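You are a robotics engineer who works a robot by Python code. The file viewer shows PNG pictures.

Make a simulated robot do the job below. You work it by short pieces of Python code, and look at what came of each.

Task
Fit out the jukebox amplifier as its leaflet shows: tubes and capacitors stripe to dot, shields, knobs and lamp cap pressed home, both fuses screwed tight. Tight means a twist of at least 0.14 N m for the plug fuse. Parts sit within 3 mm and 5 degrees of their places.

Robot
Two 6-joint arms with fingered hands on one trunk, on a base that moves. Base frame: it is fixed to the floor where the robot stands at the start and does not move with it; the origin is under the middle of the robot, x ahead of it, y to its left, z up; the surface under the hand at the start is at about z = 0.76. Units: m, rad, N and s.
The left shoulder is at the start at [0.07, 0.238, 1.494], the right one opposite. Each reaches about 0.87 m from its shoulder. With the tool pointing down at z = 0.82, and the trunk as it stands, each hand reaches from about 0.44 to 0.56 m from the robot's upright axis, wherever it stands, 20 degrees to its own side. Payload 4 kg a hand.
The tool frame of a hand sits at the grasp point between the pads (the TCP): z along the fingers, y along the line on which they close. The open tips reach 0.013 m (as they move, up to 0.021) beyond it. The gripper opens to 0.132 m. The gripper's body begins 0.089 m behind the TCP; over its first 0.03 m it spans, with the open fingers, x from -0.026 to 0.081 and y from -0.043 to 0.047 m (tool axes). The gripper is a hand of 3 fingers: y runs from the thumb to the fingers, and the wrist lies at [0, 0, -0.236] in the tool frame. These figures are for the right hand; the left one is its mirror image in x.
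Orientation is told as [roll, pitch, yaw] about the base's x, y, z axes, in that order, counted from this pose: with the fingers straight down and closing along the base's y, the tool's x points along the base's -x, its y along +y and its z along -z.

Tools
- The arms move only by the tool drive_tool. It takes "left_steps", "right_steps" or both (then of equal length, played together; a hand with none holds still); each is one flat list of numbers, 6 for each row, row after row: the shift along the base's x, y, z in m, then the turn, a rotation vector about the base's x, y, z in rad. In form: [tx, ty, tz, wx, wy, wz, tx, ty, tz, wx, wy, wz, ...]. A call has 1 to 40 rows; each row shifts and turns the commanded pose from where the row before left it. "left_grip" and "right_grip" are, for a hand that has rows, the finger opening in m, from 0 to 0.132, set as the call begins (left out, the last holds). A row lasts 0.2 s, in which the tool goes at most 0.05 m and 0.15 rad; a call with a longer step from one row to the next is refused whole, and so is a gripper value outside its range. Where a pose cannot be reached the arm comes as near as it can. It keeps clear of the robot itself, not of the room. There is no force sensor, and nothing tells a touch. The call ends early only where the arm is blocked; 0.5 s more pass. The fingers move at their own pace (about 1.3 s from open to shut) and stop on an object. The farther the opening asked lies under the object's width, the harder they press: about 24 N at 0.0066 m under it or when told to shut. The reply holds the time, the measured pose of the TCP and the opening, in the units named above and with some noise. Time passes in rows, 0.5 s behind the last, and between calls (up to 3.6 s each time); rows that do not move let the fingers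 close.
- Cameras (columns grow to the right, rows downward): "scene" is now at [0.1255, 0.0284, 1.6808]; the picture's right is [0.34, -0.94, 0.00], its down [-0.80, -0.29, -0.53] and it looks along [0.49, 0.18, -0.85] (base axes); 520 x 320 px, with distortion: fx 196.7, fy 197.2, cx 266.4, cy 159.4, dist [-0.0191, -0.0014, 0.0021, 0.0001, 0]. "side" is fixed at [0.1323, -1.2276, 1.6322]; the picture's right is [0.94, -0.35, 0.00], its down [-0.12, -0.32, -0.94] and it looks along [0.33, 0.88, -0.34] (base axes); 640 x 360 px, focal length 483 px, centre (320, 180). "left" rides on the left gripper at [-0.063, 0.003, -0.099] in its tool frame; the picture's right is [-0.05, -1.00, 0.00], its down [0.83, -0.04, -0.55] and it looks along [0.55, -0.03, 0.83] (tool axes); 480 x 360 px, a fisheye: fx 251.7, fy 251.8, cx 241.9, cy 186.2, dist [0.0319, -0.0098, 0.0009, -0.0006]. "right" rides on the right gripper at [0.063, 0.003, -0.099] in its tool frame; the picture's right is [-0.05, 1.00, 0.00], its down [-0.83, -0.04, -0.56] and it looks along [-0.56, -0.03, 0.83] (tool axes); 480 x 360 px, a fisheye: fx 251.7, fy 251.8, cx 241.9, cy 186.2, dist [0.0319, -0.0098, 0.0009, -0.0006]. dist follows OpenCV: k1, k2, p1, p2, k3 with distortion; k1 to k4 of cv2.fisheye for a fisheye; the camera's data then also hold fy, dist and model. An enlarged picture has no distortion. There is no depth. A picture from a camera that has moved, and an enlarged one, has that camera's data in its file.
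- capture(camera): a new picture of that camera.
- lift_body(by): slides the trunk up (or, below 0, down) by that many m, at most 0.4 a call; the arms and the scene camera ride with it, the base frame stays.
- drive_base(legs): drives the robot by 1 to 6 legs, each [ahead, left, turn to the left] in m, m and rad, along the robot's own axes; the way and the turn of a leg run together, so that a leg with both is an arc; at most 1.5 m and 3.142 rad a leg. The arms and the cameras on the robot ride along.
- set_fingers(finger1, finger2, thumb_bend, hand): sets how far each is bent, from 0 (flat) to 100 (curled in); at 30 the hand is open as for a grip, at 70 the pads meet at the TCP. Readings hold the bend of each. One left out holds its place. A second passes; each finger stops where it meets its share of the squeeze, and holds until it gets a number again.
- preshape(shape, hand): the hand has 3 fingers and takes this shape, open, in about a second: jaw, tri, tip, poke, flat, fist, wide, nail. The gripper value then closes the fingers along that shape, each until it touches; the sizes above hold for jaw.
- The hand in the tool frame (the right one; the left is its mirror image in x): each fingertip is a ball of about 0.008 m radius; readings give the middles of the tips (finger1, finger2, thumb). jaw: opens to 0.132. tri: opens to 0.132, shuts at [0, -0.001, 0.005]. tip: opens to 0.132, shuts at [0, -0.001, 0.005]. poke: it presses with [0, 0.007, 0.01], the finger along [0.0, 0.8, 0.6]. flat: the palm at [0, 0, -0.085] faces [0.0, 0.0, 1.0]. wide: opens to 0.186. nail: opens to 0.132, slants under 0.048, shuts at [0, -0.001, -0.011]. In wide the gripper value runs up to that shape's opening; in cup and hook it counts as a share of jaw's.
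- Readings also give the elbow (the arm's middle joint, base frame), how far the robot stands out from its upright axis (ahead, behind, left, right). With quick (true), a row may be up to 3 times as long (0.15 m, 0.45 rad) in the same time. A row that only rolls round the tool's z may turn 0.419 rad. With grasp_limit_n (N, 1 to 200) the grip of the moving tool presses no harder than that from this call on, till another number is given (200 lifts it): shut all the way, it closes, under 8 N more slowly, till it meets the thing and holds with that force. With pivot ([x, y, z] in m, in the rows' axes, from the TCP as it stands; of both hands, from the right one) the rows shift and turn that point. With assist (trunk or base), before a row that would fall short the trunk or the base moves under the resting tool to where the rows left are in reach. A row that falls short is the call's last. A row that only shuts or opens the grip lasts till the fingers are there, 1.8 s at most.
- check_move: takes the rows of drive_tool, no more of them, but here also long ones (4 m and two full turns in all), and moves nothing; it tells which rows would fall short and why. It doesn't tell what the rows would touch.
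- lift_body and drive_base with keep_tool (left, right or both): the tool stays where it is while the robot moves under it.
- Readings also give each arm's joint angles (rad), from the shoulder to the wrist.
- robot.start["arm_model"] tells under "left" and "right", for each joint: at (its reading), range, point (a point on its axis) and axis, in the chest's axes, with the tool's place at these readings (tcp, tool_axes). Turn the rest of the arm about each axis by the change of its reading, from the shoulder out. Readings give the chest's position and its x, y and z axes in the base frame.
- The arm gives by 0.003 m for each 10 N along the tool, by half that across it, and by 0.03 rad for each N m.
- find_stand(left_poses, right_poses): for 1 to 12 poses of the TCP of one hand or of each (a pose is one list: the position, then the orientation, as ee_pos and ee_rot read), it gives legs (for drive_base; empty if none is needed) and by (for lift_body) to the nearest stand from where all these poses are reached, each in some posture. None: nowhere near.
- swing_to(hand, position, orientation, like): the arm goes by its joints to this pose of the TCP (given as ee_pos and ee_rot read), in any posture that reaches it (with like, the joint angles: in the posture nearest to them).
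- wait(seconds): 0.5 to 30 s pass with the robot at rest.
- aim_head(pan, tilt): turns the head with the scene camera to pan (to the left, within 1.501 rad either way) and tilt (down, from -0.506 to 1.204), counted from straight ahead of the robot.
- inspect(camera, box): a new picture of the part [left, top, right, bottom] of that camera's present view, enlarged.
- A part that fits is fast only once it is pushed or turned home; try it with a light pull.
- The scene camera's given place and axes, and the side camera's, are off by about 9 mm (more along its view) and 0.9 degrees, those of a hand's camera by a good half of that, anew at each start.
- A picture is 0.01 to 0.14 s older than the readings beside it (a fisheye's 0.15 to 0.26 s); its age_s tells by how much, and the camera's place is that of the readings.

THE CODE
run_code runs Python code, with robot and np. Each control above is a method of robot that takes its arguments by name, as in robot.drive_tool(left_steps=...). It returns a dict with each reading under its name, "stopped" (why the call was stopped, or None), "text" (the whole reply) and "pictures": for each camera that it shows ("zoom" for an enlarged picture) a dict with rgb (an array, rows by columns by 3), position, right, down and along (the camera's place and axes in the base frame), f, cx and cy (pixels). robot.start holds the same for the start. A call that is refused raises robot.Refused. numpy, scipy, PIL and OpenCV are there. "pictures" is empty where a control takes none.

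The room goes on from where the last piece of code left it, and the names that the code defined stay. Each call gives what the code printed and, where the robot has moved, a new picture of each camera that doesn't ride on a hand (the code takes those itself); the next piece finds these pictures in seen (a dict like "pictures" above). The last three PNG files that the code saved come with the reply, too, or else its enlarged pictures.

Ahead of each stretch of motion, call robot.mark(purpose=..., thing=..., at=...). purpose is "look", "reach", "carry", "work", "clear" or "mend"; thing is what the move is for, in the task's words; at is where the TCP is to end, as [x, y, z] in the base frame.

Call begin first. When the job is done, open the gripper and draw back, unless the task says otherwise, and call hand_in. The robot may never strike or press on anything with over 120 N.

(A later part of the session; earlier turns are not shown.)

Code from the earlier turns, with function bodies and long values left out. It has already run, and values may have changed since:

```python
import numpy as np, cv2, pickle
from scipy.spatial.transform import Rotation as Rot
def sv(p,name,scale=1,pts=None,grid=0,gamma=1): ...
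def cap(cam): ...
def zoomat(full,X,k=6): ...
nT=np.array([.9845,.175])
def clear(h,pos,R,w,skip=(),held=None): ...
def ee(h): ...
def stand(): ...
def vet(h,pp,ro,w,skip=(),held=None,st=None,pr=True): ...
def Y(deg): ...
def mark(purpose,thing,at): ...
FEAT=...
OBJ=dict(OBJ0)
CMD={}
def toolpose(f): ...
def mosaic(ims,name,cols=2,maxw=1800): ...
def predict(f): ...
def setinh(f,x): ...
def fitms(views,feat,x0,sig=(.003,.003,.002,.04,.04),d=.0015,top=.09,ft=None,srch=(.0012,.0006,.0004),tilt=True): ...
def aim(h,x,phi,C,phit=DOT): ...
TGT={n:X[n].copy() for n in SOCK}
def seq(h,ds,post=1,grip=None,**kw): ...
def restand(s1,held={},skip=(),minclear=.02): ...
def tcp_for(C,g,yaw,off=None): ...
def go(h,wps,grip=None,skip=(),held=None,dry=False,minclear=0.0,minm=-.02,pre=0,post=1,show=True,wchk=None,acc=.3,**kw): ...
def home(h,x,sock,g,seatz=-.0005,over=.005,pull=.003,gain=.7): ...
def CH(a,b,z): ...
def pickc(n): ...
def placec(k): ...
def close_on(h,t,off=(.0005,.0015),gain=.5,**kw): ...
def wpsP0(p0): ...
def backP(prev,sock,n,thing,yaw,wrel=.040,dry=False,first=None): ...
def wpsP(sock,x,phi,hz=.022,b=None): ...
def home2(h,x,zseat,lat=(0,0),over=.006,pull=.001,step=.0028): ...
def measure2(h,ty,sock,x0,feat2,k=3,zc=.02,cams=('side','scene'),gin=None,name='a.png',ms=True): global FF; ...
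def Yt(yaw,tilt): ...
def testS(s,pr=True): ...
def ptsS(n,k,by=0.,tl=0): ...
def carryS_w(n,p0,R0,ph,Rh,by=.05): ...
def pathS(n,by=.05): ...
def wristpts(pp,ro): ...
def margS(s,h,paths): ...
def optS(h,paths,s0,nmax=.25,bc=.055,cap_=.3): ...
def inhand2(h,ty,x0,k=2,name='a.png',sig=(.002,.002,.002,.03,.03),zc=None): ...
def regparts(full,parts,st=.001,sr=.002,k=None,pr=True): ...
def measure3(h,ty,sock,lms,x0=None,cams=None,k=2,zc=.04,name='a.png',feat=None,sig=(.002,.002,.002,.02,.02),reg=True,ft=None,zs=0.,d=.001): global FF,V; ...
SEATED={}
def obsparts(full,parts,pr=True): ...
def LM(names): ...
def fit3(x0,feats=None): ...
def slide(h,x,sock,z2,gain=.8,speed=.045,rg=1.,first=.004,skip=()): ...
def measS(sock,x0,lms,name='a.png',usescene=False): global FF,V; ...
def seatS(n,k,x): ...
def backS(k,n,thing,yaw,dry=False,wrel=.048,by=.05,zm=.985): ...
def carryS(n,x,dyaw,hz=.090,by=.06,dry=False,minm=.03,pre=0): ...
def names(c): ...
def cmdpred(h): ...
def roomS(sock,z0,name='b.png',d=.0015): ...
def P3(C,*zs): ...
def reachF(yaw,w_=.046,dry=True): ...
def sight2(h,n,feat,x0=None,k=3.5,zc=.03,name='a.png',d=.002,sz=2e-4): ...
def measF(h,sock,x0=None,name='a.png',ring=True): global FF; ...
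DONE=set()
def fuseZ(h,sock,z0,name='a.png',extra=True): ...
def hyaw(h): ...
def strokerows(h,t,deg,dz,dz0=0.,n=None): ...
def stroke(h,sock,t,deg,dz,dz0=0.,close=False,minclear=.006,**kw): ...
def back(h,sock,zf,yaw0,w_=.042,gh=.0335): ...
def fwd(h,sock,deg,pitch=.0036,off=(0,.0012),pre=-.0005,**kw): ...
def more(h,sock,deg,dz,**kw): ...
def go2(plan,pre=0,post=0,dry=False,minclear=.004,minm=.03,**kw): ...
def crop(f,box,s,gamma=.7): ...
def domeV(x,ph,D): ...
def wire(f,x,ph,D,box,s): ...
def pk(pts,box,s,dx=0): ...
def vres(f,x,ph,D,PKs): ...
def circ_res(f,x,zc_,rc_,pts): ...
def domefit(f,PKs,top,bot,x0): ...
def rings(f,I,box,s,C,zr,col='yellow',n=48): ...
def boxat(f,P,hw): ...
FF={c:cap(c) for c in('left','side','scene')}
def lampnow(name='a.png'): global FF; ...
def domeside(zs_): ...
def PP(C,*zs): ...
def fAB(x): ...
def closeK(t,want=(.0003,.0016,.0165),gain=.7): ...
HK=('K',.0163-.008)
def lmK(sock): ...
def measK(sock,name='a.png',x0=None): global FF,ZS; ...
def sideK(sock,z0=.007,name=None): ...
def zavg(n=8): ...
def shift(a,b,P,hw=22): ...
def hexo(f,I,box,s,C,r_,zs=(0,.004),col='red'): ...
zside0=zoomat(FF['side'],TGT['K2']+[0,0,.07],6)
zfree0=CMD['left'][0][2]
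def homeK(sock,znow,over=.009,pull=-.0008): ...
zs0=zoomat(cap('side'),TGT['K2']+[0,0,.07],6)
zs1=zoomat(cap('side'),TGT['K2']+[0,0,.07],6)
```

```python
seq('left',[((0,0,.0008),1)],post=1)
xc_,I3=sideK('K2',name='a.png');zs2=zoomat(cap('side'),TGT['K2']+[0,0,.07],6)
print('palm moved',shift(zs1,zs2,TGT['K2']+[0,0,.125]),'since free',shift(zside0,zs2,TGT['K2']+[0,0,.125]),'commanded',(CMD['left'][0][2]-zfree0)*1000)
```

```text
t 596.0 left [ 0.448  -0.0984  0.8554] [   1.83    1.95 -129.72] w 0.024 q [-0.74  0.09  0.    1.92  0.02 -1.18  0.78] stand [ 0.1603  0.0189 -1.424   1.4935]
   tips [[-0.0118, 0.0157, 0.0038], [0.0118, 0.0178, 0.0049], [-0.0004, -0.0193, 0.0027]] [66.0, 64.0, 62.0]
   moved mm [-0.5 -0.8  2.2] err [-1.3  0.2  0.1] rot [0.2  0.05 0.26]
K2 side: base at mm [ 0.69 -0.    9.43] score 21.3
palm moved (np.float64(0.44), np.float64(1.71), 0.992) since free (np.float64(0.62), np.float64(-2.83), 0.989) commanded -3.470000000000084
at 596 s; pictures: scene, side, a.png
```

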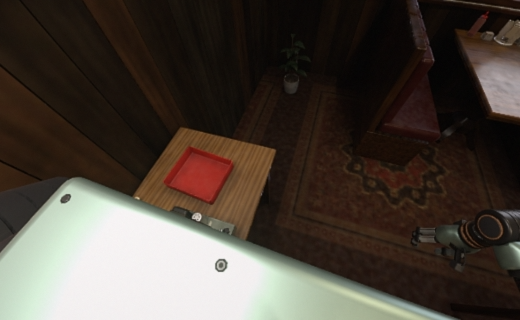

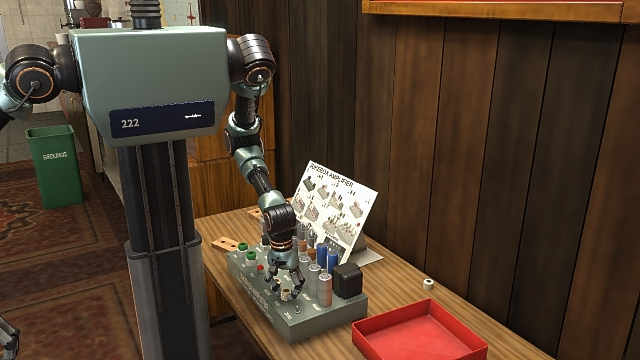

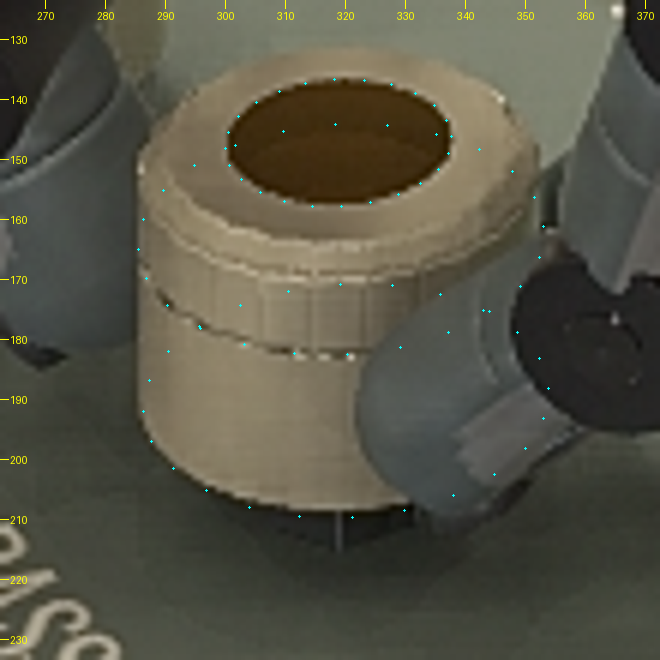

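```python
zfree1=CMD['left'][0][2];print(zfree1)
mark('work','knob',np.r_[CMD['left'][0][:2],.853])
seq('left',[((-.0003,0,.8445-zfree1),4),((0,0,0),2),((0,0,.8536-.8445),3)],post=1)
xc_,I3=sideK('K2',name='a.png');zs3=zoomat(cap('side'),TGT['K2']+[0,0,.07],6)
print('palm since free (going up)',shift(zs2,zs3,TGT['K2']+[0,0,.125]),'commanded',(CMD['left'][0][2]-zfree1)*1000)
f=cap('left');xq=predict(f);z=zoomat(f,xq[:3]+[0,0,.012],2.5)
xh,ims=fitms([z],FEAT['Kn'][:2],xq,sig=(.002,.002,.002,.03,.03),d=.001,top=.024,srch=(.001,.0006,.0004));setinh(f,xh)
```

```text
0.8553330185188865
t 598.3 left [ 0.4491 -0.0986  0.8514] [   1.83    1.95 -129.72] w 0.0243 q [-0.74  0.08  0.    1.92  0.02 -1.18  0.78] stand [ 0.1603  0.0188 -1.426   1.4933]
   tips [[-0.0118, 0.0157, 0.0038], [0.0118, 0.0196, 0.0052], [-0.0004, -0.0193, 0.0027]] [66.0, 64.0, 62.0]
   moved mm [ 1.1 -0.2 -4. ] err [ 0.1  0.  -2.2] rot [0.2  0.05 0.26]
K2 side: base at mm [ 0.65 -0.01  7.15] score 20.7
palm since free (going up) (np.float64(-0.44), np.float64(-2.76), 0.992) commanded -1.73301851888652
fit [ 0.4503 -0.098   0.8373] tilt deg [0.43 1.8 ] sd [0.11 0.17 0.27] [0.36 0.33] [('left', 43, 1.0)]
in hand [ 1.48  0.21 15.29] [2.71 3.36]
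at 598 s; pictures: scene, side, a.png
```

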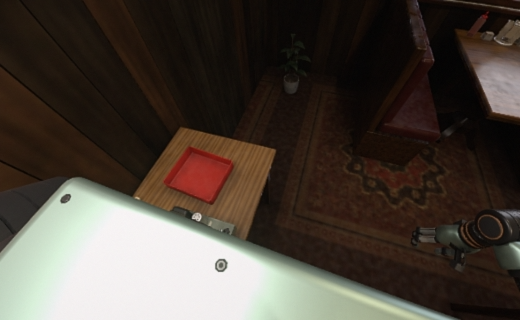

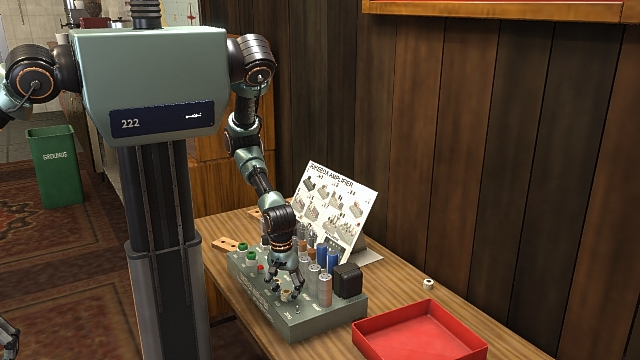

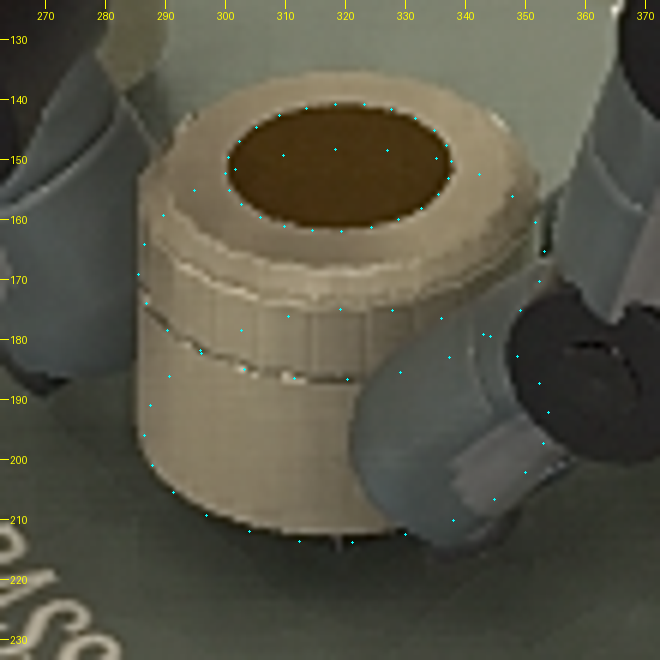

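```python
OBJ.pop('knobR1');SEATED['K2']=TGT['K2']+[.0004,0,.0071];OBJ['iK2']=('K',SEATED['K2']);DONE.add('K2')
s_now=stand();kR2=OBJ['knobR2'][1]
def lean(yaw,deg): return Rot.from_rotvec(np.radians(deg)*np.array([nT[1],-nT[0],0])).as_matrix()@Y(yaw)
print(lean(-150,4)[:,2])
for yaw in(-135,-150,-165):
  for dg in(0,4,6):
    Rk=lean(yaw,dg);tg=kR2+[0,0,.013]-Rk@[.0002,.001,.005]
    print(yaw,dg,clear('left',tg,Rk,.047,('knobR2','table')),clear('left',tg,Rk,.047,('knobR2',))[0].round(4),[ (zt,ARM['left'].solve(np.r_[s_now[:3],zt],np.array([tg,tg+[0,0,.04]]),Rk)[1].min(0).round(2)) for zt in(1.36,1.385)])
```

```text
[ 0.0687  0.0122 -0.9976]
-135 0 (np.float64(0.014408437795892636), 'wall') 0.0045 [(1.36, array([0.84, 0.24, 0.08, 1.39, 0.73])), (1.385, array([ 1.  ,  0.33, -0.06,  1.51,  0.7 ]))]
-135 4 (np.float64(0.01806299320476613), 'wall') 0.0032 [(1.36, array([0.72, 0.2 , 0.21, 1.41, 0.64])), (1.385, array([0.87, 0.3 , 0.07, 1.53, 0.64]))]
-135 6 (np.float64(0.019957833140929037), 'wall') 0.0025 [(1.36, array([0.67, 0.18, 0.27, 1.44, 0.59])), (1.385, array([0.82, 0.29, 0.13, 1.55, 0.62]))]
-150 0 (np.float64(0.015949215229744948), 'wall') 0.0045 [(1.36, array([0.84, 0.24, 0.08, 1.39, 0.73])), (1.385, array([ 1.  ,  0.33, -0.06,  1.51,  0.7 ]))]
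-150 4 (np.float64(0.028898530878060612), 'wall') 0.0037 [(1.36, array([0.72, 0.2 , 0.21, 1.41, 0.64])), (1.385, array([0.87, 0.3 , 0.07, 1.53, 0.64]))]
-150 6 (np.float64(0.030760331394714024), 'wall') 0.0033 [(1.36, array([0.67, 0.18, 0.27, 1.43, 0.59])), (1.385, array([0.82, 0.29, 0.13, 1.55, 0.62]))]
-165 0 (np.float64(0.01570551906547983), 'wall') 0.0045 [(1.36, array([0.84, 0.24, 0.08, 1.39, 0.74])), (1.385, array([ 1.  ,  0.33, -0.06,  1.51,  0.7 ]))]
-165 4 (np.float64(0.03251387155390066), 'wall') 0.0038 [(1.36, array([0.72, 0.2 , 0.21, 1.41, 0.64])), (1.385, array([0.87, 0.3 , 0.07, 1.53, 0.64]))]
-165 6 (np.float64(0.040891929227143395), 'wall') 0.0035 [(1.36, array([0.67, 0.18, 0.27, 1.43, 0.59])), (1.385, array([0.82, 0.29, 0.13, 1.55, 0.62]))]
at 598 s; pictures: none, as the robot has not moved
```

```python
Rk=lean(-150,4);tg=kR2+[0,0,.013]-Rk@[.0002,.001,.005];p0=CMD['left'][0];dT=1.365-s_now[3]
hv=tg+[-.003,0,.04-dT]
wA=[(p0+[0,0,.035],None,.1,.008),(np.array([.448,-.125,.955]),Y(-133),.2,.03),(np.array([.60,-.175,.96]),Y(-138),.25,.06),(np.array([.78,-.155,.942]),lean(-145,2),.25,.06),(hv,Rk,.18)]
pp,ro=go('left',wA,grip=.047,skip=('sK2','iK2','chassis'),dry=True);m_,c_=vet('left',pp[3:],ro[3:],.047,());assert c_>.012 and m_>.05
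mark('clear','knob',p0+[0,0,.035])
seq('left',[((0,0,0),2)],post=0,grip=.047)
mark('reach','knob',tg)
go('left',wA,skip=('sK2','iK2','chassis'),minclear=.01,post=1,minm=.05)
xa,I1=sideK('K2');f=cap('left');fs=cap('side')
mosaic([I1,sv(f,None,1.6),sv(zoomat(fs,kR2+[0,0,.2],2.5),None,1.2)],'a.png',3)
```

```text
rows 18 margins [0.36 0.13 0.27 1.42 0.53 2.01] clear 18.3 mm sK3 row 0
rows 15 margins [0.36 0.13 0.27 1.42 0.53 2.01] clear 23.4 mm iS3 row 2
t 599.7 left [ 0.4492 -0.0986  0.8511] [   1.83    1.95 -129.72] w 0.0461 q [-0.74  0.08  0.    1.91  0.02 -1.17  0.78] stand [ 0.1603  0.0189 -1.424   1.4935]
   tips [[-0.0123, 0.0317, 0.0043], [0.0121, 0.0306, 0.0059], [0.0, -0.0328, 0.0041]] [56.0, 56.0, 56.0]
   moved mm [ 0.1  0.  -0.3] err [ 0.2  0.  -2.5] rot [0.2  0.05 0.26]
rows 18 margins [0.36 0.14 0.27 1.43 0.52 2.02] clear 18.4 mm sK3 row 0
t 604.4 left [ 0.9257 -0.0896  0.9448] [   1.03    3.67 -150.  ] w 0.0457 q [-0.41  1.14  0.    0.91  1.44 -0.94 -0.32] stand [ 0.1603  0.0188 -1.424   1.4938]
   tips [[-0.0123, 0.0317, 0.0043], [0.0121, 0.0306, 0.0059], [0.0, -0.0328, 0.0041]] [56.0, 56.0, 56.0]
   err mm [-0.  -0.3 -0.9] rot deg [ 0.24  0.25 -0.02]
K2 side: base at mm [ 0.43 -0.    7.31] score 22.1
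at 604 s; pictures: scene, side, a.png
```

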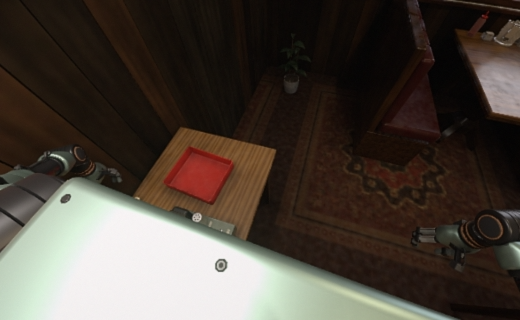

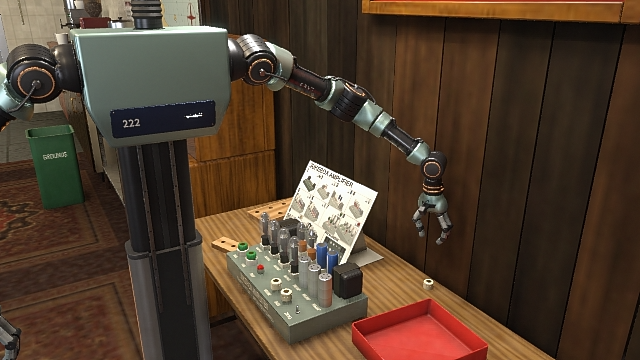

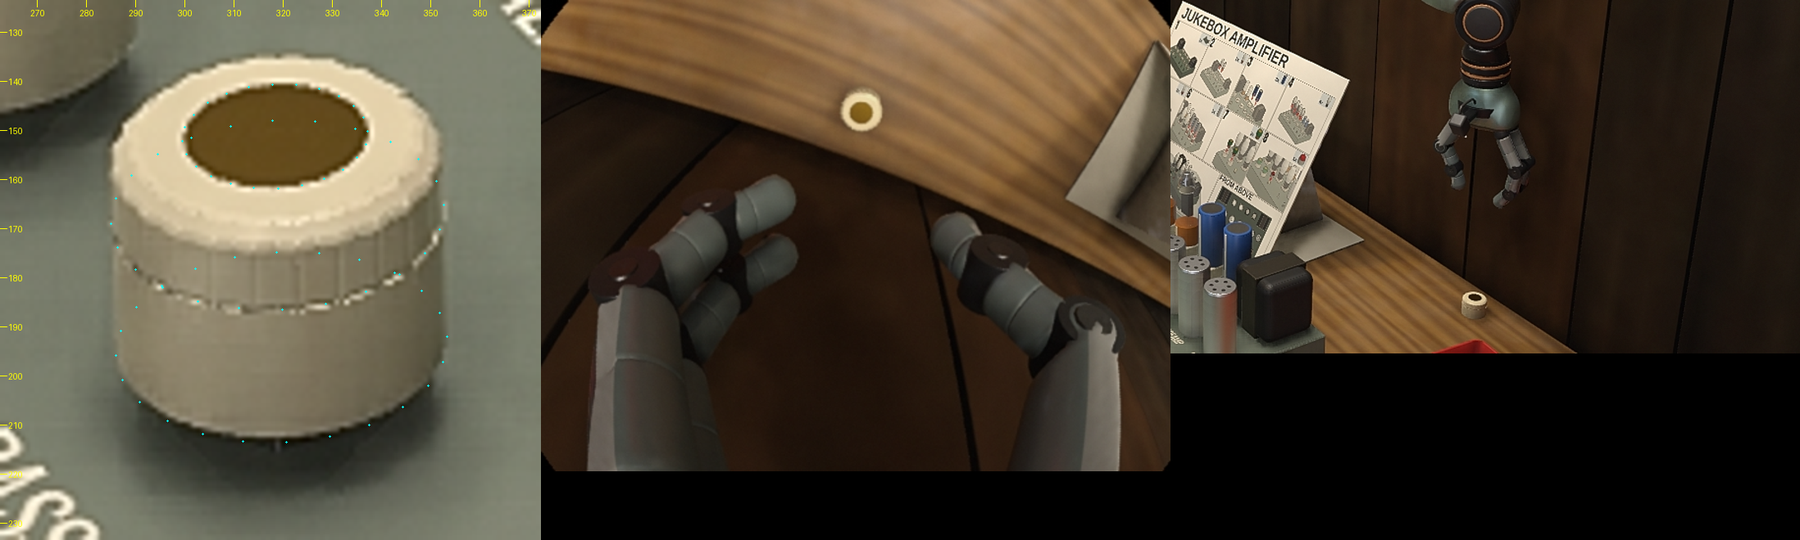

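```python
s1=stand().copy();s1[3]+=dT
restand(s1,minclear=.015)
xK,pK,RK_,fK,tK=sight2('left','knobR2',FEAT['Kn'],k=3.5,zc=.012)
```

```text
base clear 140 mm
  sweep left 25 mm knobR2
  sweep right 136 mm table
stand [ 0.1603  0.0188 -1.424   1.3655] wanted [ 0.1603  0.0188 -1.424   1.3655]
t 606.6 left [ 0.9257 -0.0876  0.8159] [   1.03    3.67 -150.  ] w 0.0457 q [-0.41  1.14  0.    0.91  1.44 -0.94 -0.32] stand [ 0.1603  0.0188 -1.424   1.3655]
   tips [[-0.0123, 0.0317, 0.0043], [0.0121, 0.0306, 0.0059], [0.0, -0.0328, 0.0041]] [56.0, 56.0, 56.0]
t 606.6 right [-0.18   -0.3923  0.9122] [  0.23  -0.11 -90.99] w 0.0428 q [-0.24  0.83  0.    2.    0.81 -1.63 -1.09] stand [ 0.1603  0.0188 -1.424   1.3655]
   tips [[0.012, 0.0301, 0.0048], [-0.0116, 0.0301, 0.0044], [0.0001, -0.0314, 0.0052]] [56.0, 57.0, 57.0]
fit [ 0.9289 -0.0893  0.7595] tilt deg [ 0. -0.] sd [0.07 0.05 0.16] [0.01 0.01] [('left', 70, 0.99)]
part in tool [-3.14  3.   58.05] tool [ 0.9264 -0.0862  0.8175] cmd [ 0.9262 -0.0879  0.8156]
at 607 s; pictures: scene, side, a.png
```

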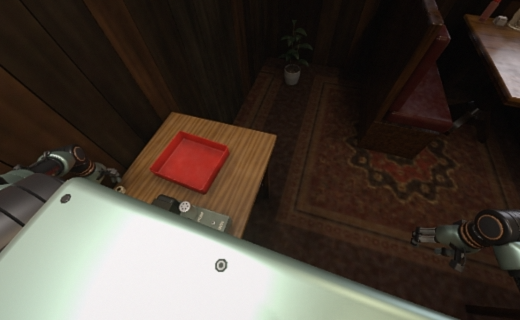

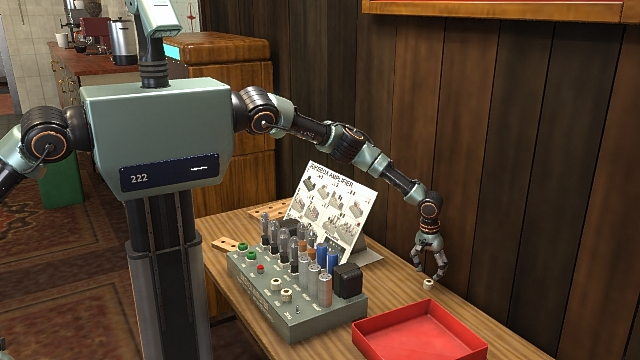

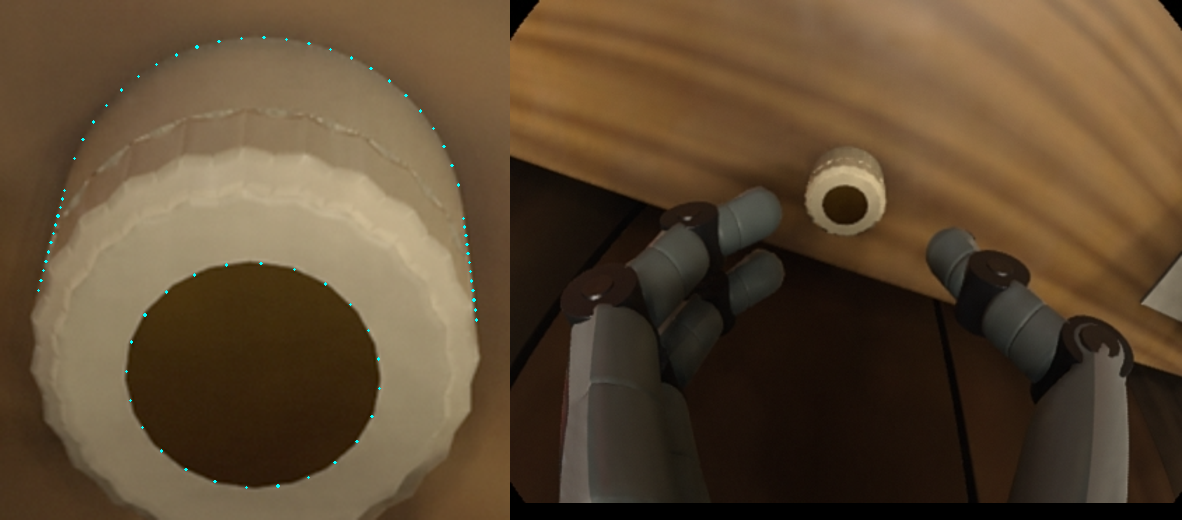

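```python
OBJ['knobR2']=('K',xK[:3].copy());Rk=CMD['left'][1]
want=np.array([.0002,.001,.005])+Rk.T@np.array([0,0,-.0128]);print('want',want*1000)
tg=CMD['left'][0]+(xK[:3]-Rk@want-pK)*[.9,.9,1]
z0=CMD['left'][0][2]
go('left',[(np.r_[tg[:2],z0-.3*(z0-tg[2])],None,.06,.005),(tg,None,.06)],skip=('knobR2',),post=2,minclear=.001,minm=.05)
xK2,pK2,_,fK2,tK2=sight2('left','knobR2',FEAT['Kn'],k=2.5,zc=.012,sz=.002,name='b.png')
assert np.linalg.norm(tK2-want)<.003
d=Rk@(.65*(tK2-want))
seq('left',[(d,1),((0,0,0),5)],post=0,grip=0.0)
f=cap('left');p,R=toolpose(f);xg=np.r_[p+R@want,0,0];z=zoomat(f,xg[:3]+[0,0,.012],2.5)
xh,ims=fitms([z],FEAT['Kn'][:2],xg,sig=(.002,.002,.002,.04,.04),d=.001,top=.024,srch=(.001,.0006,.0004));setinh(f,xh);mosaic(ims+[sv(z,None,1.2)],'a.png',2)
```

```text
want [-0.6394  0.6958 17.7688]
rows 5 margins [0.74 0.23 0.18 1.44 0.64 2.53] clear 1.5 mm table row 5
t 608.2 left [ 0.9273 -0.0901  0.7769] [   1.03    3.67 -150.  ] w 0.0457 q [-0.16  0.98  0.    0.67  1.26 -0.97 -0.47] stand [ 0.1603  0.0188 -1.424   1.3654]
   tips [[-0.0123, 0.0317, 0.0043], [0.0121, 0.0306, 0.0059], [0.0, -0.0328, 0.0041]] [56.0, 56.0, 56.0]
   err mm [-0.2 -0.1  1.6] rot deg [ 0.24  0.25 -0.02]
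fit [ 0.9304 -0.09    0.7604] tilt deg [ 0. -0.] sd [0.1  0.07 0.19] [0.01 0.01] [('left', 72, 1.0)]
part in tool [ 1.02  2.06 17.93] tool [ 0.9274 -0.0891  0.7782] cmd [ 0.9275 -0.09    0.7753]
t 609.9 left [ 0.9283 -0.0901  0.7765] [   1.03    3.67 -150.  ] w 0.0232 q [-0.15  0.98  0.    0.66  1.25 -0.97 -0.47] stand [ 0.1603  0.0188 -1.424   1.3654]
   tips [[-0.0118, 0.0179, 0.0034], [0.012, 0.0189, 0.0056], [-0.0003, -0.0185, 0.0032]] [65.0, 63.0, 63.0]
   moved mm [ 1.   0.  -0.4] err [-0.6  0.2  1.2] rot [ 0.24  0.25 -0.02]
fit [ 0.9297 -0.0902  0.7616] tilt deg [ 1.57 -0.84] sd [0.13 0.15 0.28] [0.35 0.33] [('left', 43, 1.0)]
in hand [ 1.    1.39 16.39] [2.16 1.96]
at 610 s; pictures: scene, side, b.png, a.png
```

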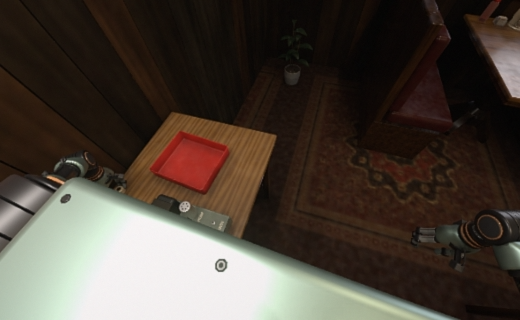

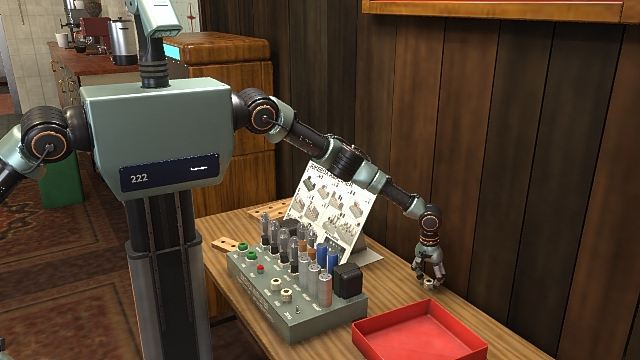

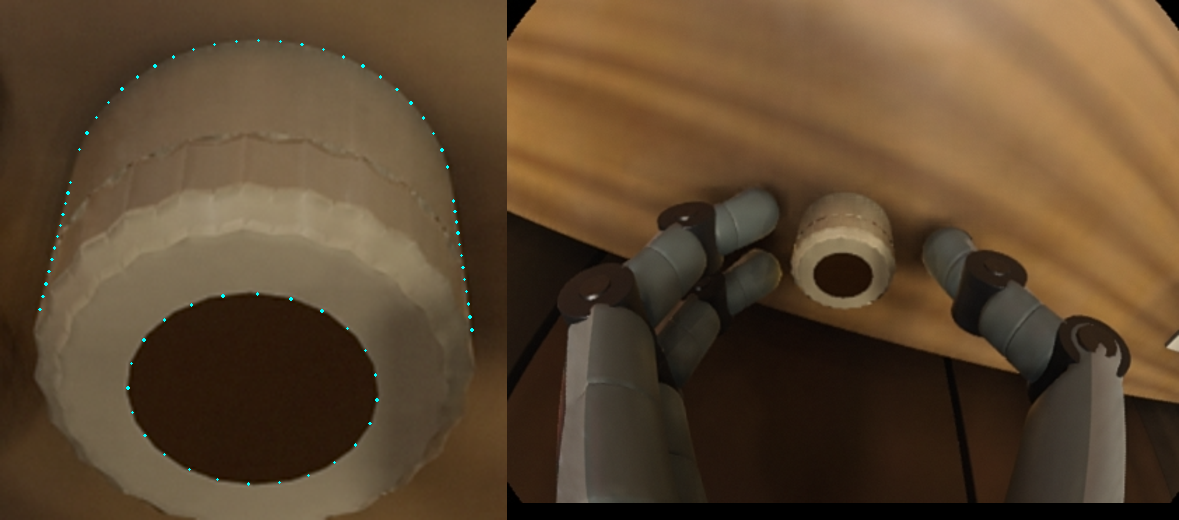

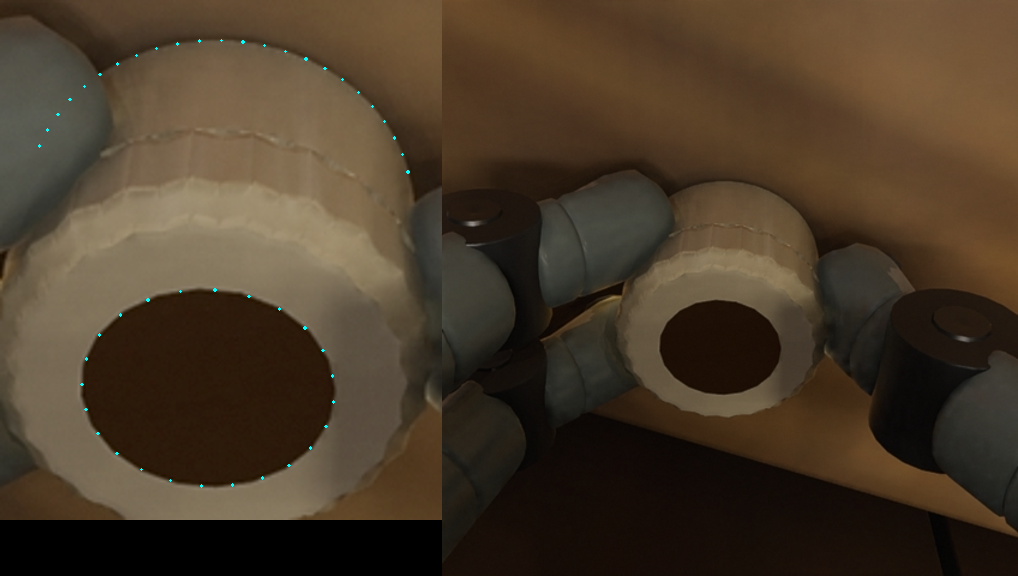

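```python
mark('carry','knob',tcp_for(TGT['K3'],.0235,-130,(0,0)))
s1=stand().copy();s1[3]=1.4935
restand(s1,held={'left':HK},skip=('knobR2','table'),minclear=.015)
f=cap('left');xq=predict(f);z=zoomat(f,xq[:3]+[0,0,.012],2.5)
xh,ims=fitms([z],FEAT['Kn'][:2],xq,sig=(.002,.002,.002,.04,.04),d=.001,top=.024,srch=(.001,.0006,.0004));setinh(f,xh)
p0=CMD['left'][0];ph_,Rh_=aim('left',cmdpred('left'),0.,TGT['K3']+[0,0,.027],20.)
wB=[(np.array([.80,-.15,.938]),None,.2,.06),(np.array([.60,-.185,.962]),Y(-138),.25,.06),(np.array([.462,-.178,.955]),Rh_,.22,.03),(ph_+[0,0,.03],None,.15,.01),(ph_,None,.1)]
pp,ro=go('left',wB,skip=('knobR2','sK3'),held=HK,dry=True)
go('left',wB,skip=('knobR2','sK3'),held=HK,minclear=.009,minm=.04,post=2)
xh,xs_,x=measK('K3')
```

```text
base clear 140 mm
  sweep left 31 mm wall
  sweep right 622 mm chassis
stand [ 0.1603  0.0188 -1.424   1.4921] wanted [ 0.1603  0.0188 -1.424   1.4935]
t 612.0 left [ 0.9283 -0.0908  0.9044] [   1.03    3.67 -150.  ] w 0.0235 q [-0.14  0.98  0.    0.65  1.25 -0.97 -0.48] stand [ 0.1603  0.0188 -1.424   1.4921]
   tips [[-0.0114, 0.017, 0.0039], [0.012, 0.0189, 0.0056], [-0.0003, -0.0185, 0.0032]] [65.0, 63.0, 63.0]
t 612.0 right [-0.1781 -0.3927  1.0384] [  0.23   0.   -90.99] w 0.0428 q [-0.24  0.83  0.    2.    0.8  -1.63 -1.09] stand [ 0.1603  0.0188 -1.424   1.4921]
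   tips [[0.012, 0.0301, 0.0048], [-0.0116, 0.0301, 0.0044], [0.0001, -0.0314, 0.0052]] [56.0, 57.0, 57.0]
fit [ 0.9309 -0.0903  0.8875] tilt deg [ 1.26 -0.61] sd [0.13 0.15 0.27] [0.35 0.33] [('left', 43, 1.0)]
in hand [ 0.84  1.41 16.14] [2.52 1.86]
rows 17 margins [0.46 0.17 0.19 1.59 0.42 2.05] clear 21.1 mm iS3 row 10
rows 17 margins [0.46 0.17 0.19 1.59 0.42 2.05] clear 21.1 mm iS3 row 10
t 616.5 left [ 0.4567 -0.1616  0.8748] [   1.72    2.41 -129.83] w 0.0234 q [-0.58  0.08  0.    1.93  0.01 -1.36  0.77] stand [ 0.1603  0.0188 -1.424   1.4928]
   tips [[-0.0114, 0.017, 0.0039], [0.012, 0.0189, 0.0056], [-0.0003, -0.0185, 0.0032]] [65.0, 63.0, 63.0]
   err mm [-3.6 -0.7  1.8] rot deg [0.01 0.18 0.1 ]
no landmarks left
left K1(0.7,-0.2|0.23) K2(0.7,-0.7|0.34)
no landmarks left
fit [ 0.4603 -0.1628  0.8598] tilt deg [-0.24  0.05] sd [0.11 0.18 0.28] [0.38 0.33] [('left', 41, 0.98)]
in hand [ 1.12  1.68 16.  ] [2.54 1.56]
hand-only [-2.45 -1.84 29.81] side-only [-3.13 -1.83 29.83] BOTH [-2.43 -1.86 29.81] tilt [-0.24  0.05] cmd z 0.873
at 617 s; pictures: scene, side, a.png
```

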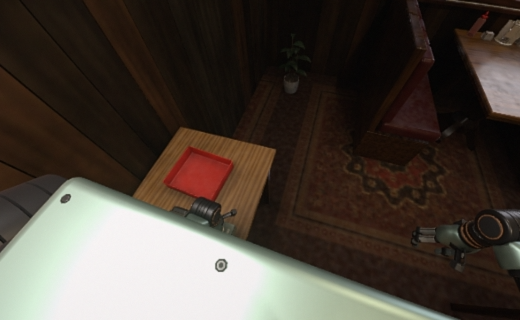

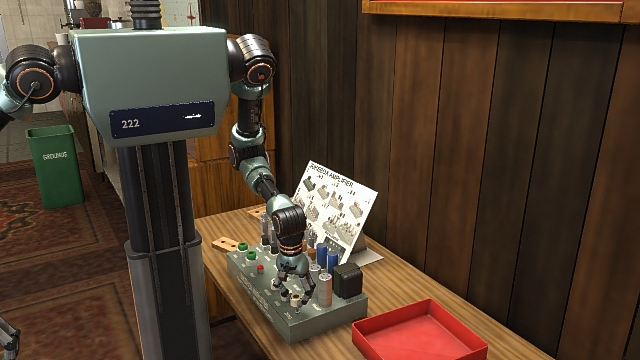

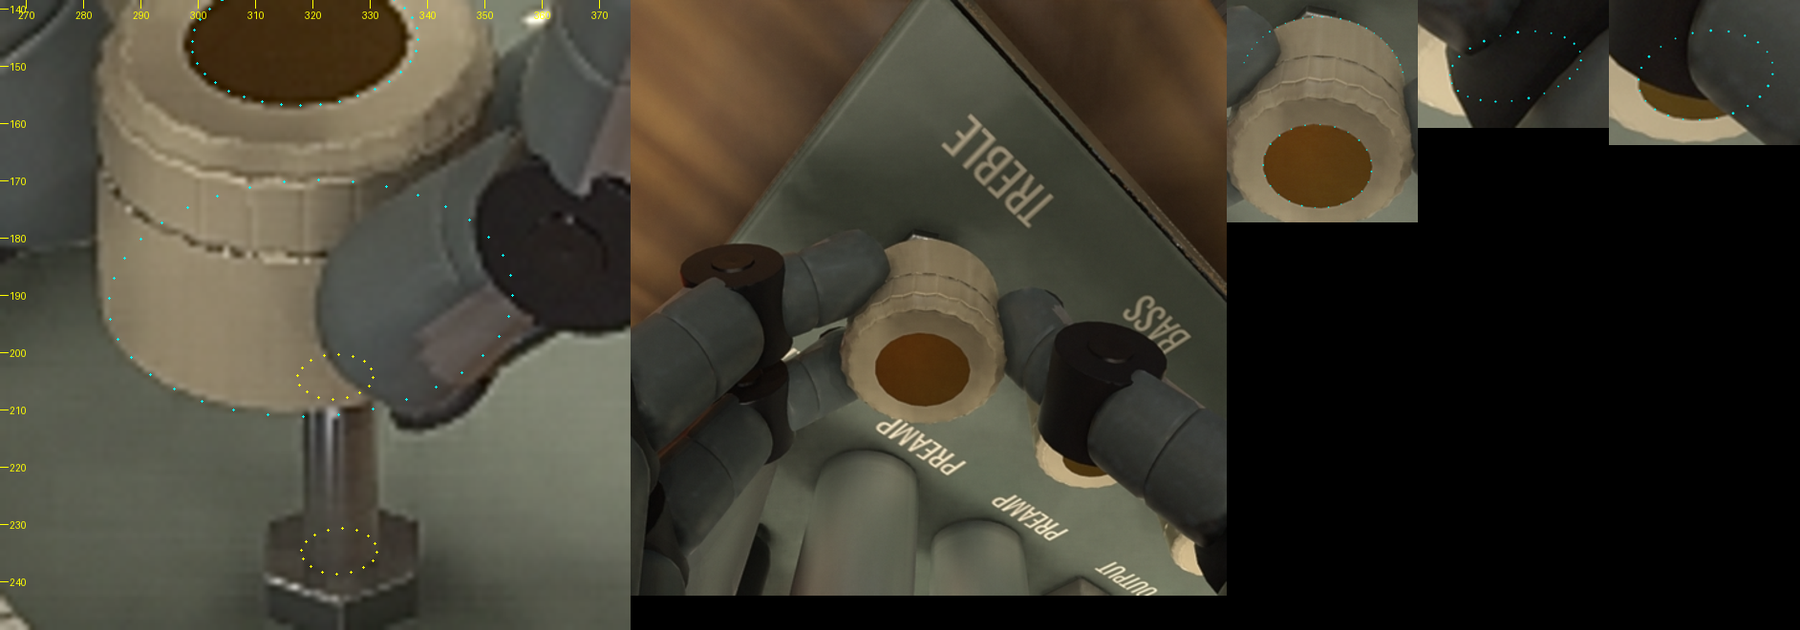

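```python
fh=FF['left'];zN=zoomat(fh,TGT['K3']+[0,0,.004],6);b=boxat(zN,TGT['K3']+[0,0,.004],110);print(b)
ims=[hexo(zN,crop(zN,b,4,.5),b,4,TGT['K3'],.0069)]
b2=boxat(ZS,TGT['K3']+[0,0,.004],25);ims.append(hexo(ZS,crop(ZS,b2,10,.6),b2,10,TGT['K3'],.0069))
z_=zoomat(fh,SEATED['K2']+[0,0,.02],4);b3=(90,90,390,390);ims.append(rings(z_,crop(z_,b3,2,.7),b3,2,SEATED['K2'],[(.0238,.0089)]))
for k in('S1','S2'):
    z_=zoomat(fh,TGT[k]+[-.01,0,0],3);ims.append(rings(z_,crop(z_,b3,2,.7),b3,2,SEATED[k],[(0,.0188)]))
mosaic(ims,'a.png',3,maxw=1990)
```

```text
(np.int64(132), np.int64(135), np.int64(352), np.int64(355))
at 617 s; pictures: a.png
```

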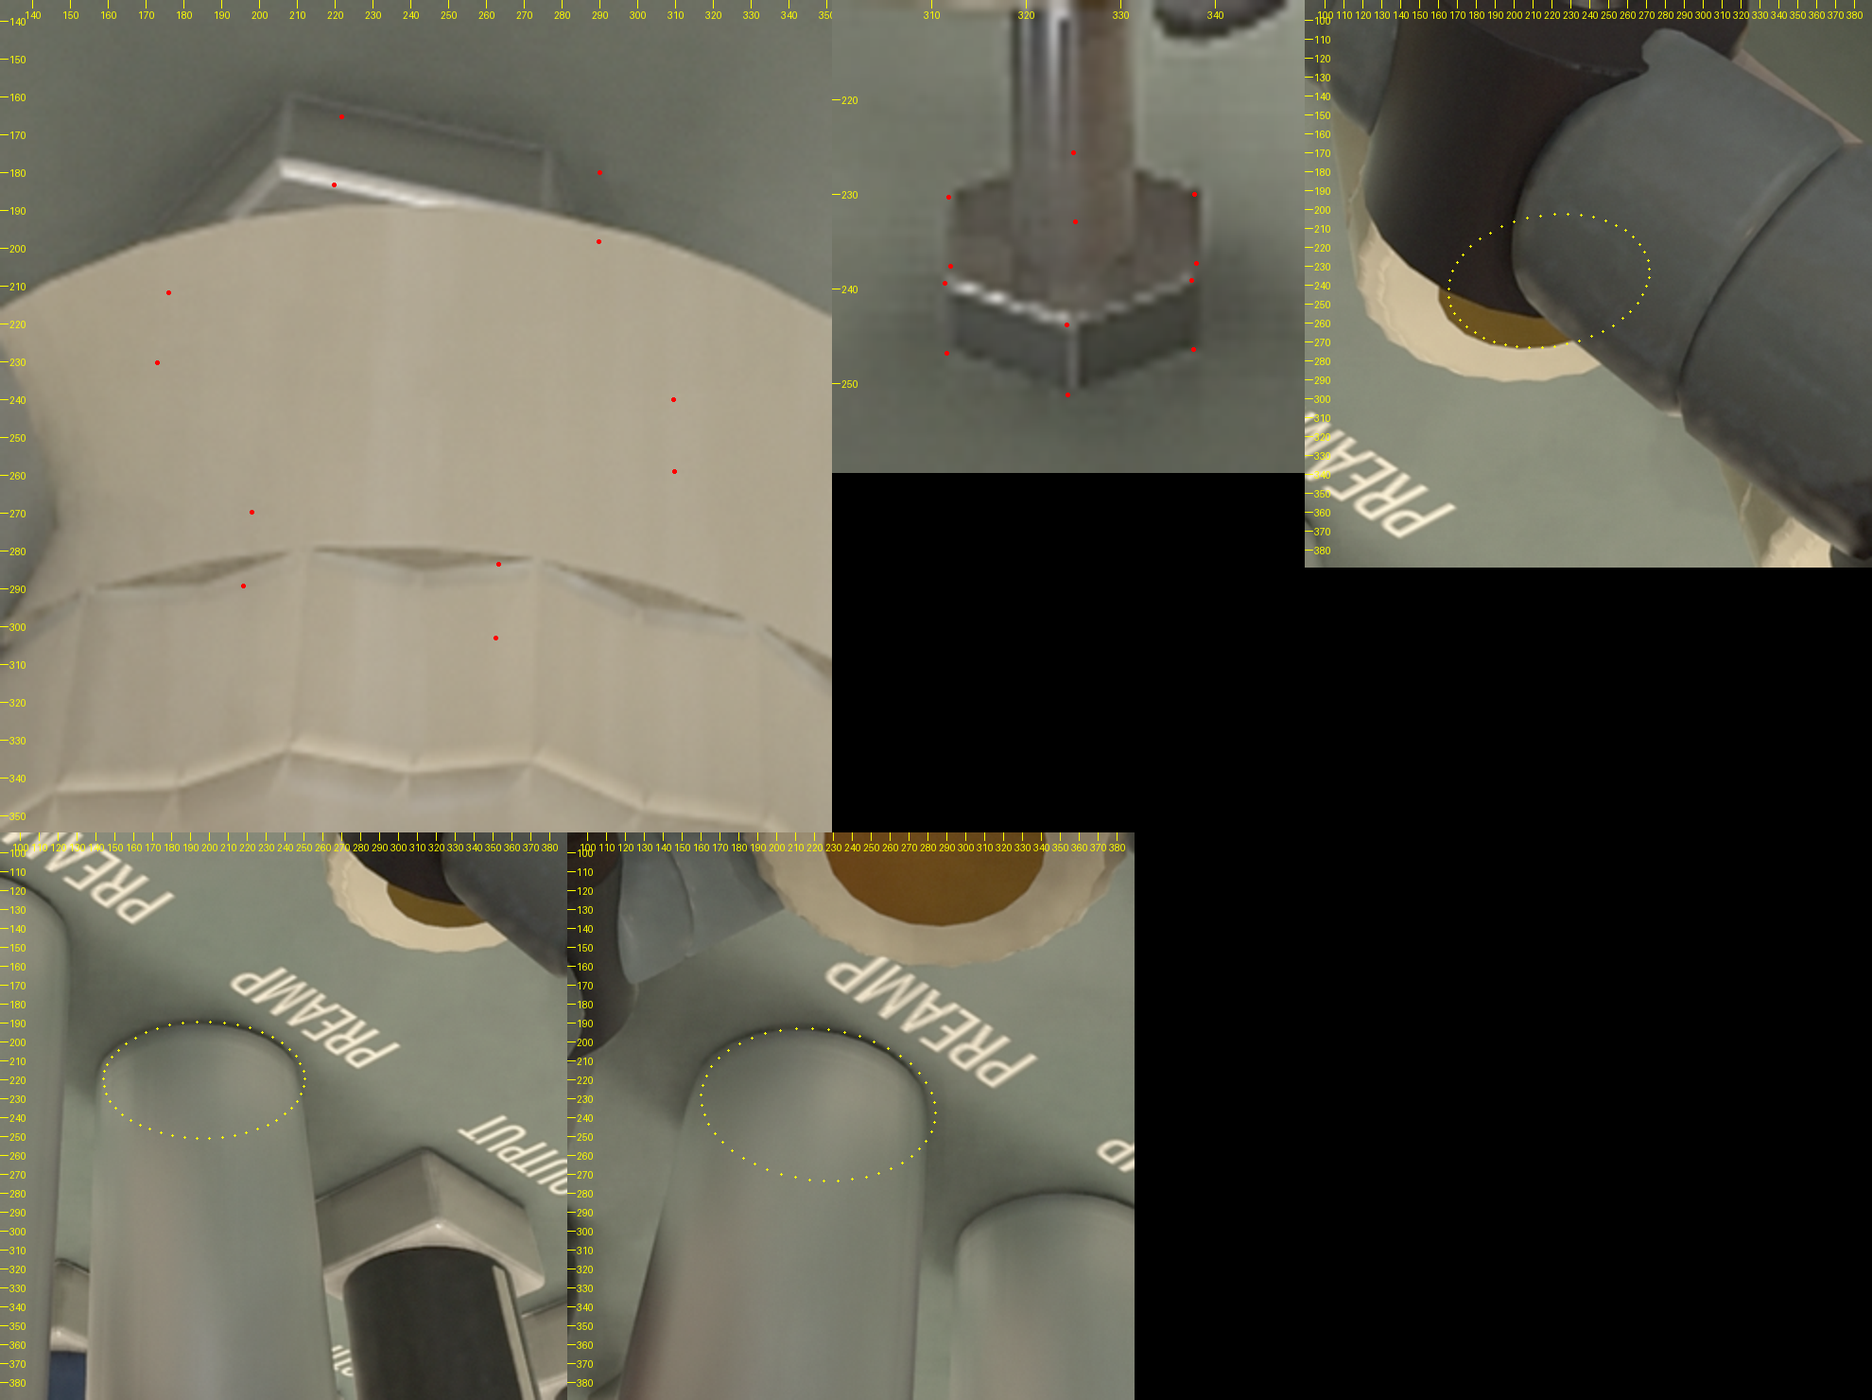

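```python
seq('left',[((.0026,0,-.002),1),((0,0,-.0022),1)],post=1)
xh,xs_,x=measK('K3',name='b.png')
fh=FF['left'];zN=zoomat(fh,TGT['K3']+[0,0,.004],6);b=boxat(zN,TGT['K3']+[0,0,.004],110)
b2=boxat(ZS,TGT['K3']+[0,0,.004],25)
mosaic([hexo(zN,crop(zN,b,4,.5),b,4,TGT['K3'],.0069).crop((0,0,880,450)),hexo(ZS,crop(ZS,b2,10,.6),b2,10,TGT['K3'],.0069)],'a.png',2)
```

```text
t 617.2 left [ 0.462  -0.1609  0.87  ] [   1.72    2.41 -129.95] w 0.0234 q [-0.57  0.1   0.    1.91  0.03 -1.34  0.78] stand [ 0.1603  0.0188 -1.424   1.4928]
   tips [[-0.0114, 0.017, 0.0039], [0.012, 0.0189, 0.0056], [-0.0003, -0.0185, 0.0032]] [65.0, 63.0, 63.0]
   moved mm [ 5.3  0.7 -4.8] err [-0.9  0.   1.2] rot [ 0.01  0.18 -0.01]
no landmarks left
left K1(-2.1,0.0|0.12) K2(-0.1,-0.7|0.28)
no landmarks left
fit [ 0.465  -0.1607  0.8546] tilt deg [-0.   -0.12] sd [0.11 0.17 0.27] [0.36 0.32] [('left', 42, 1.0)]
in hand [ 1.2   1.66 16.02] [2.24 1.56]
hand-only [ 2.17  0.24 24.58] side-only [ 3.32  0.24 24.41] BOTH [ 2.18  0.24 24.57] tilt [-0.   -0.12] cmd z 0.8688
at 617 s; pictures: scene, side, b.png, a.png
```

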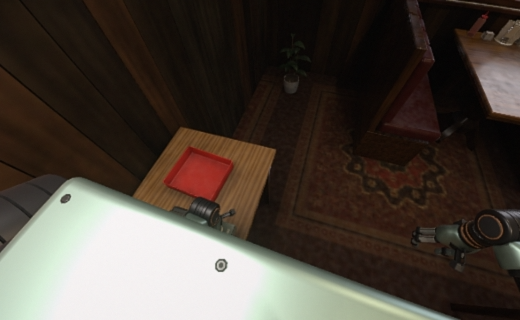

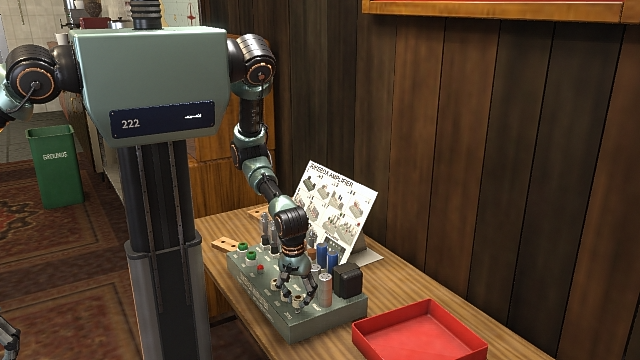

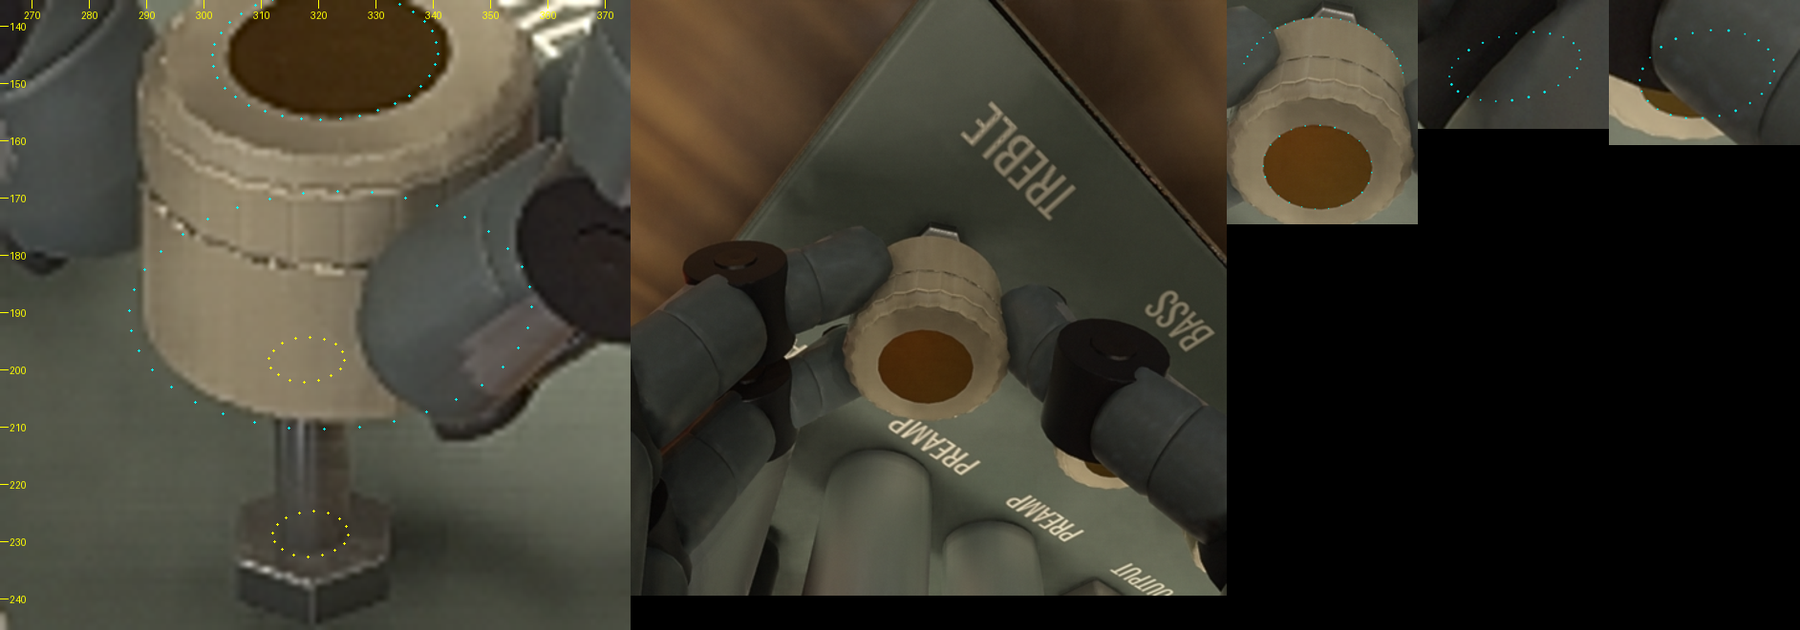

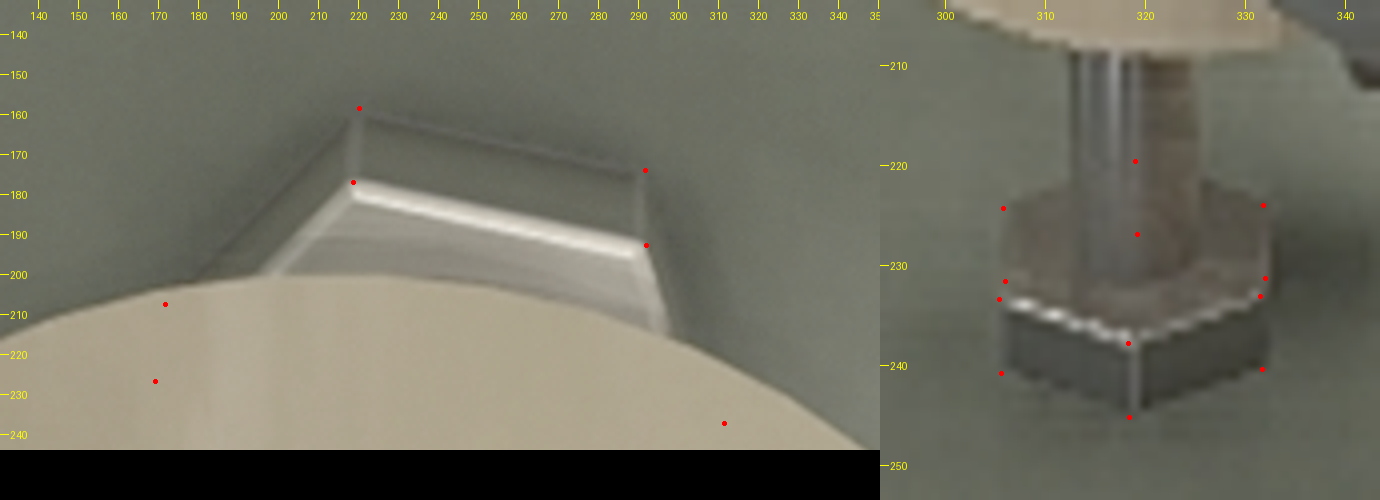

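```python
xh,xs_,x=measK('K3',name='b.png');print(FF['left']['age_s'],FF['side']['age_s'],toolpose(FF['left'])[0],CMD['left'][0])
fh=FF['left'];zN=zoomat(fh,TGT['K3']+[0,0,.004],6);b=boxat(zN,TGT['K3']+[0,0,.004],110)
b2=boxat(ZS,TGT['K3']+[0,0,.004],25)
mosaic([hexo(zN,crop(zN,b,4,.5),b,4,TGT['K3'],.0069).crop((0,0,880,450)),hexo(ZS,crop(ZS,b2,10,.6),b2,10,TGT['K3'],.0069)],'a.png',2)
```

```text
no landmarks left
left K1(-1.8,0.1|0.11) K2(-0.2,-0.4|0.27)
no landmarks left
fit [ 0.4649 -0.1608  0.8546] tilt deg [ 0.   -0.12] sd [0.11 0.17 0.27] [0.36 0.32] [('left', 42, 1.0)]
in hand [ 1.19  1.66 15.99] [2.23 1.55]
hand-only [ 2.17  0.22 24.62] side-only [ 3.3   0.22 24.43] BOTH [ 2.17  0.24 24.58] tilt [ 0.   -0.12] cmd z 0.8688
0.215 0.038 [ 0.4621 -0.1608  0.8705] [ 0.4629 -0.1609  0.8688]
at 617 s; pictures: b.png, a.png
```

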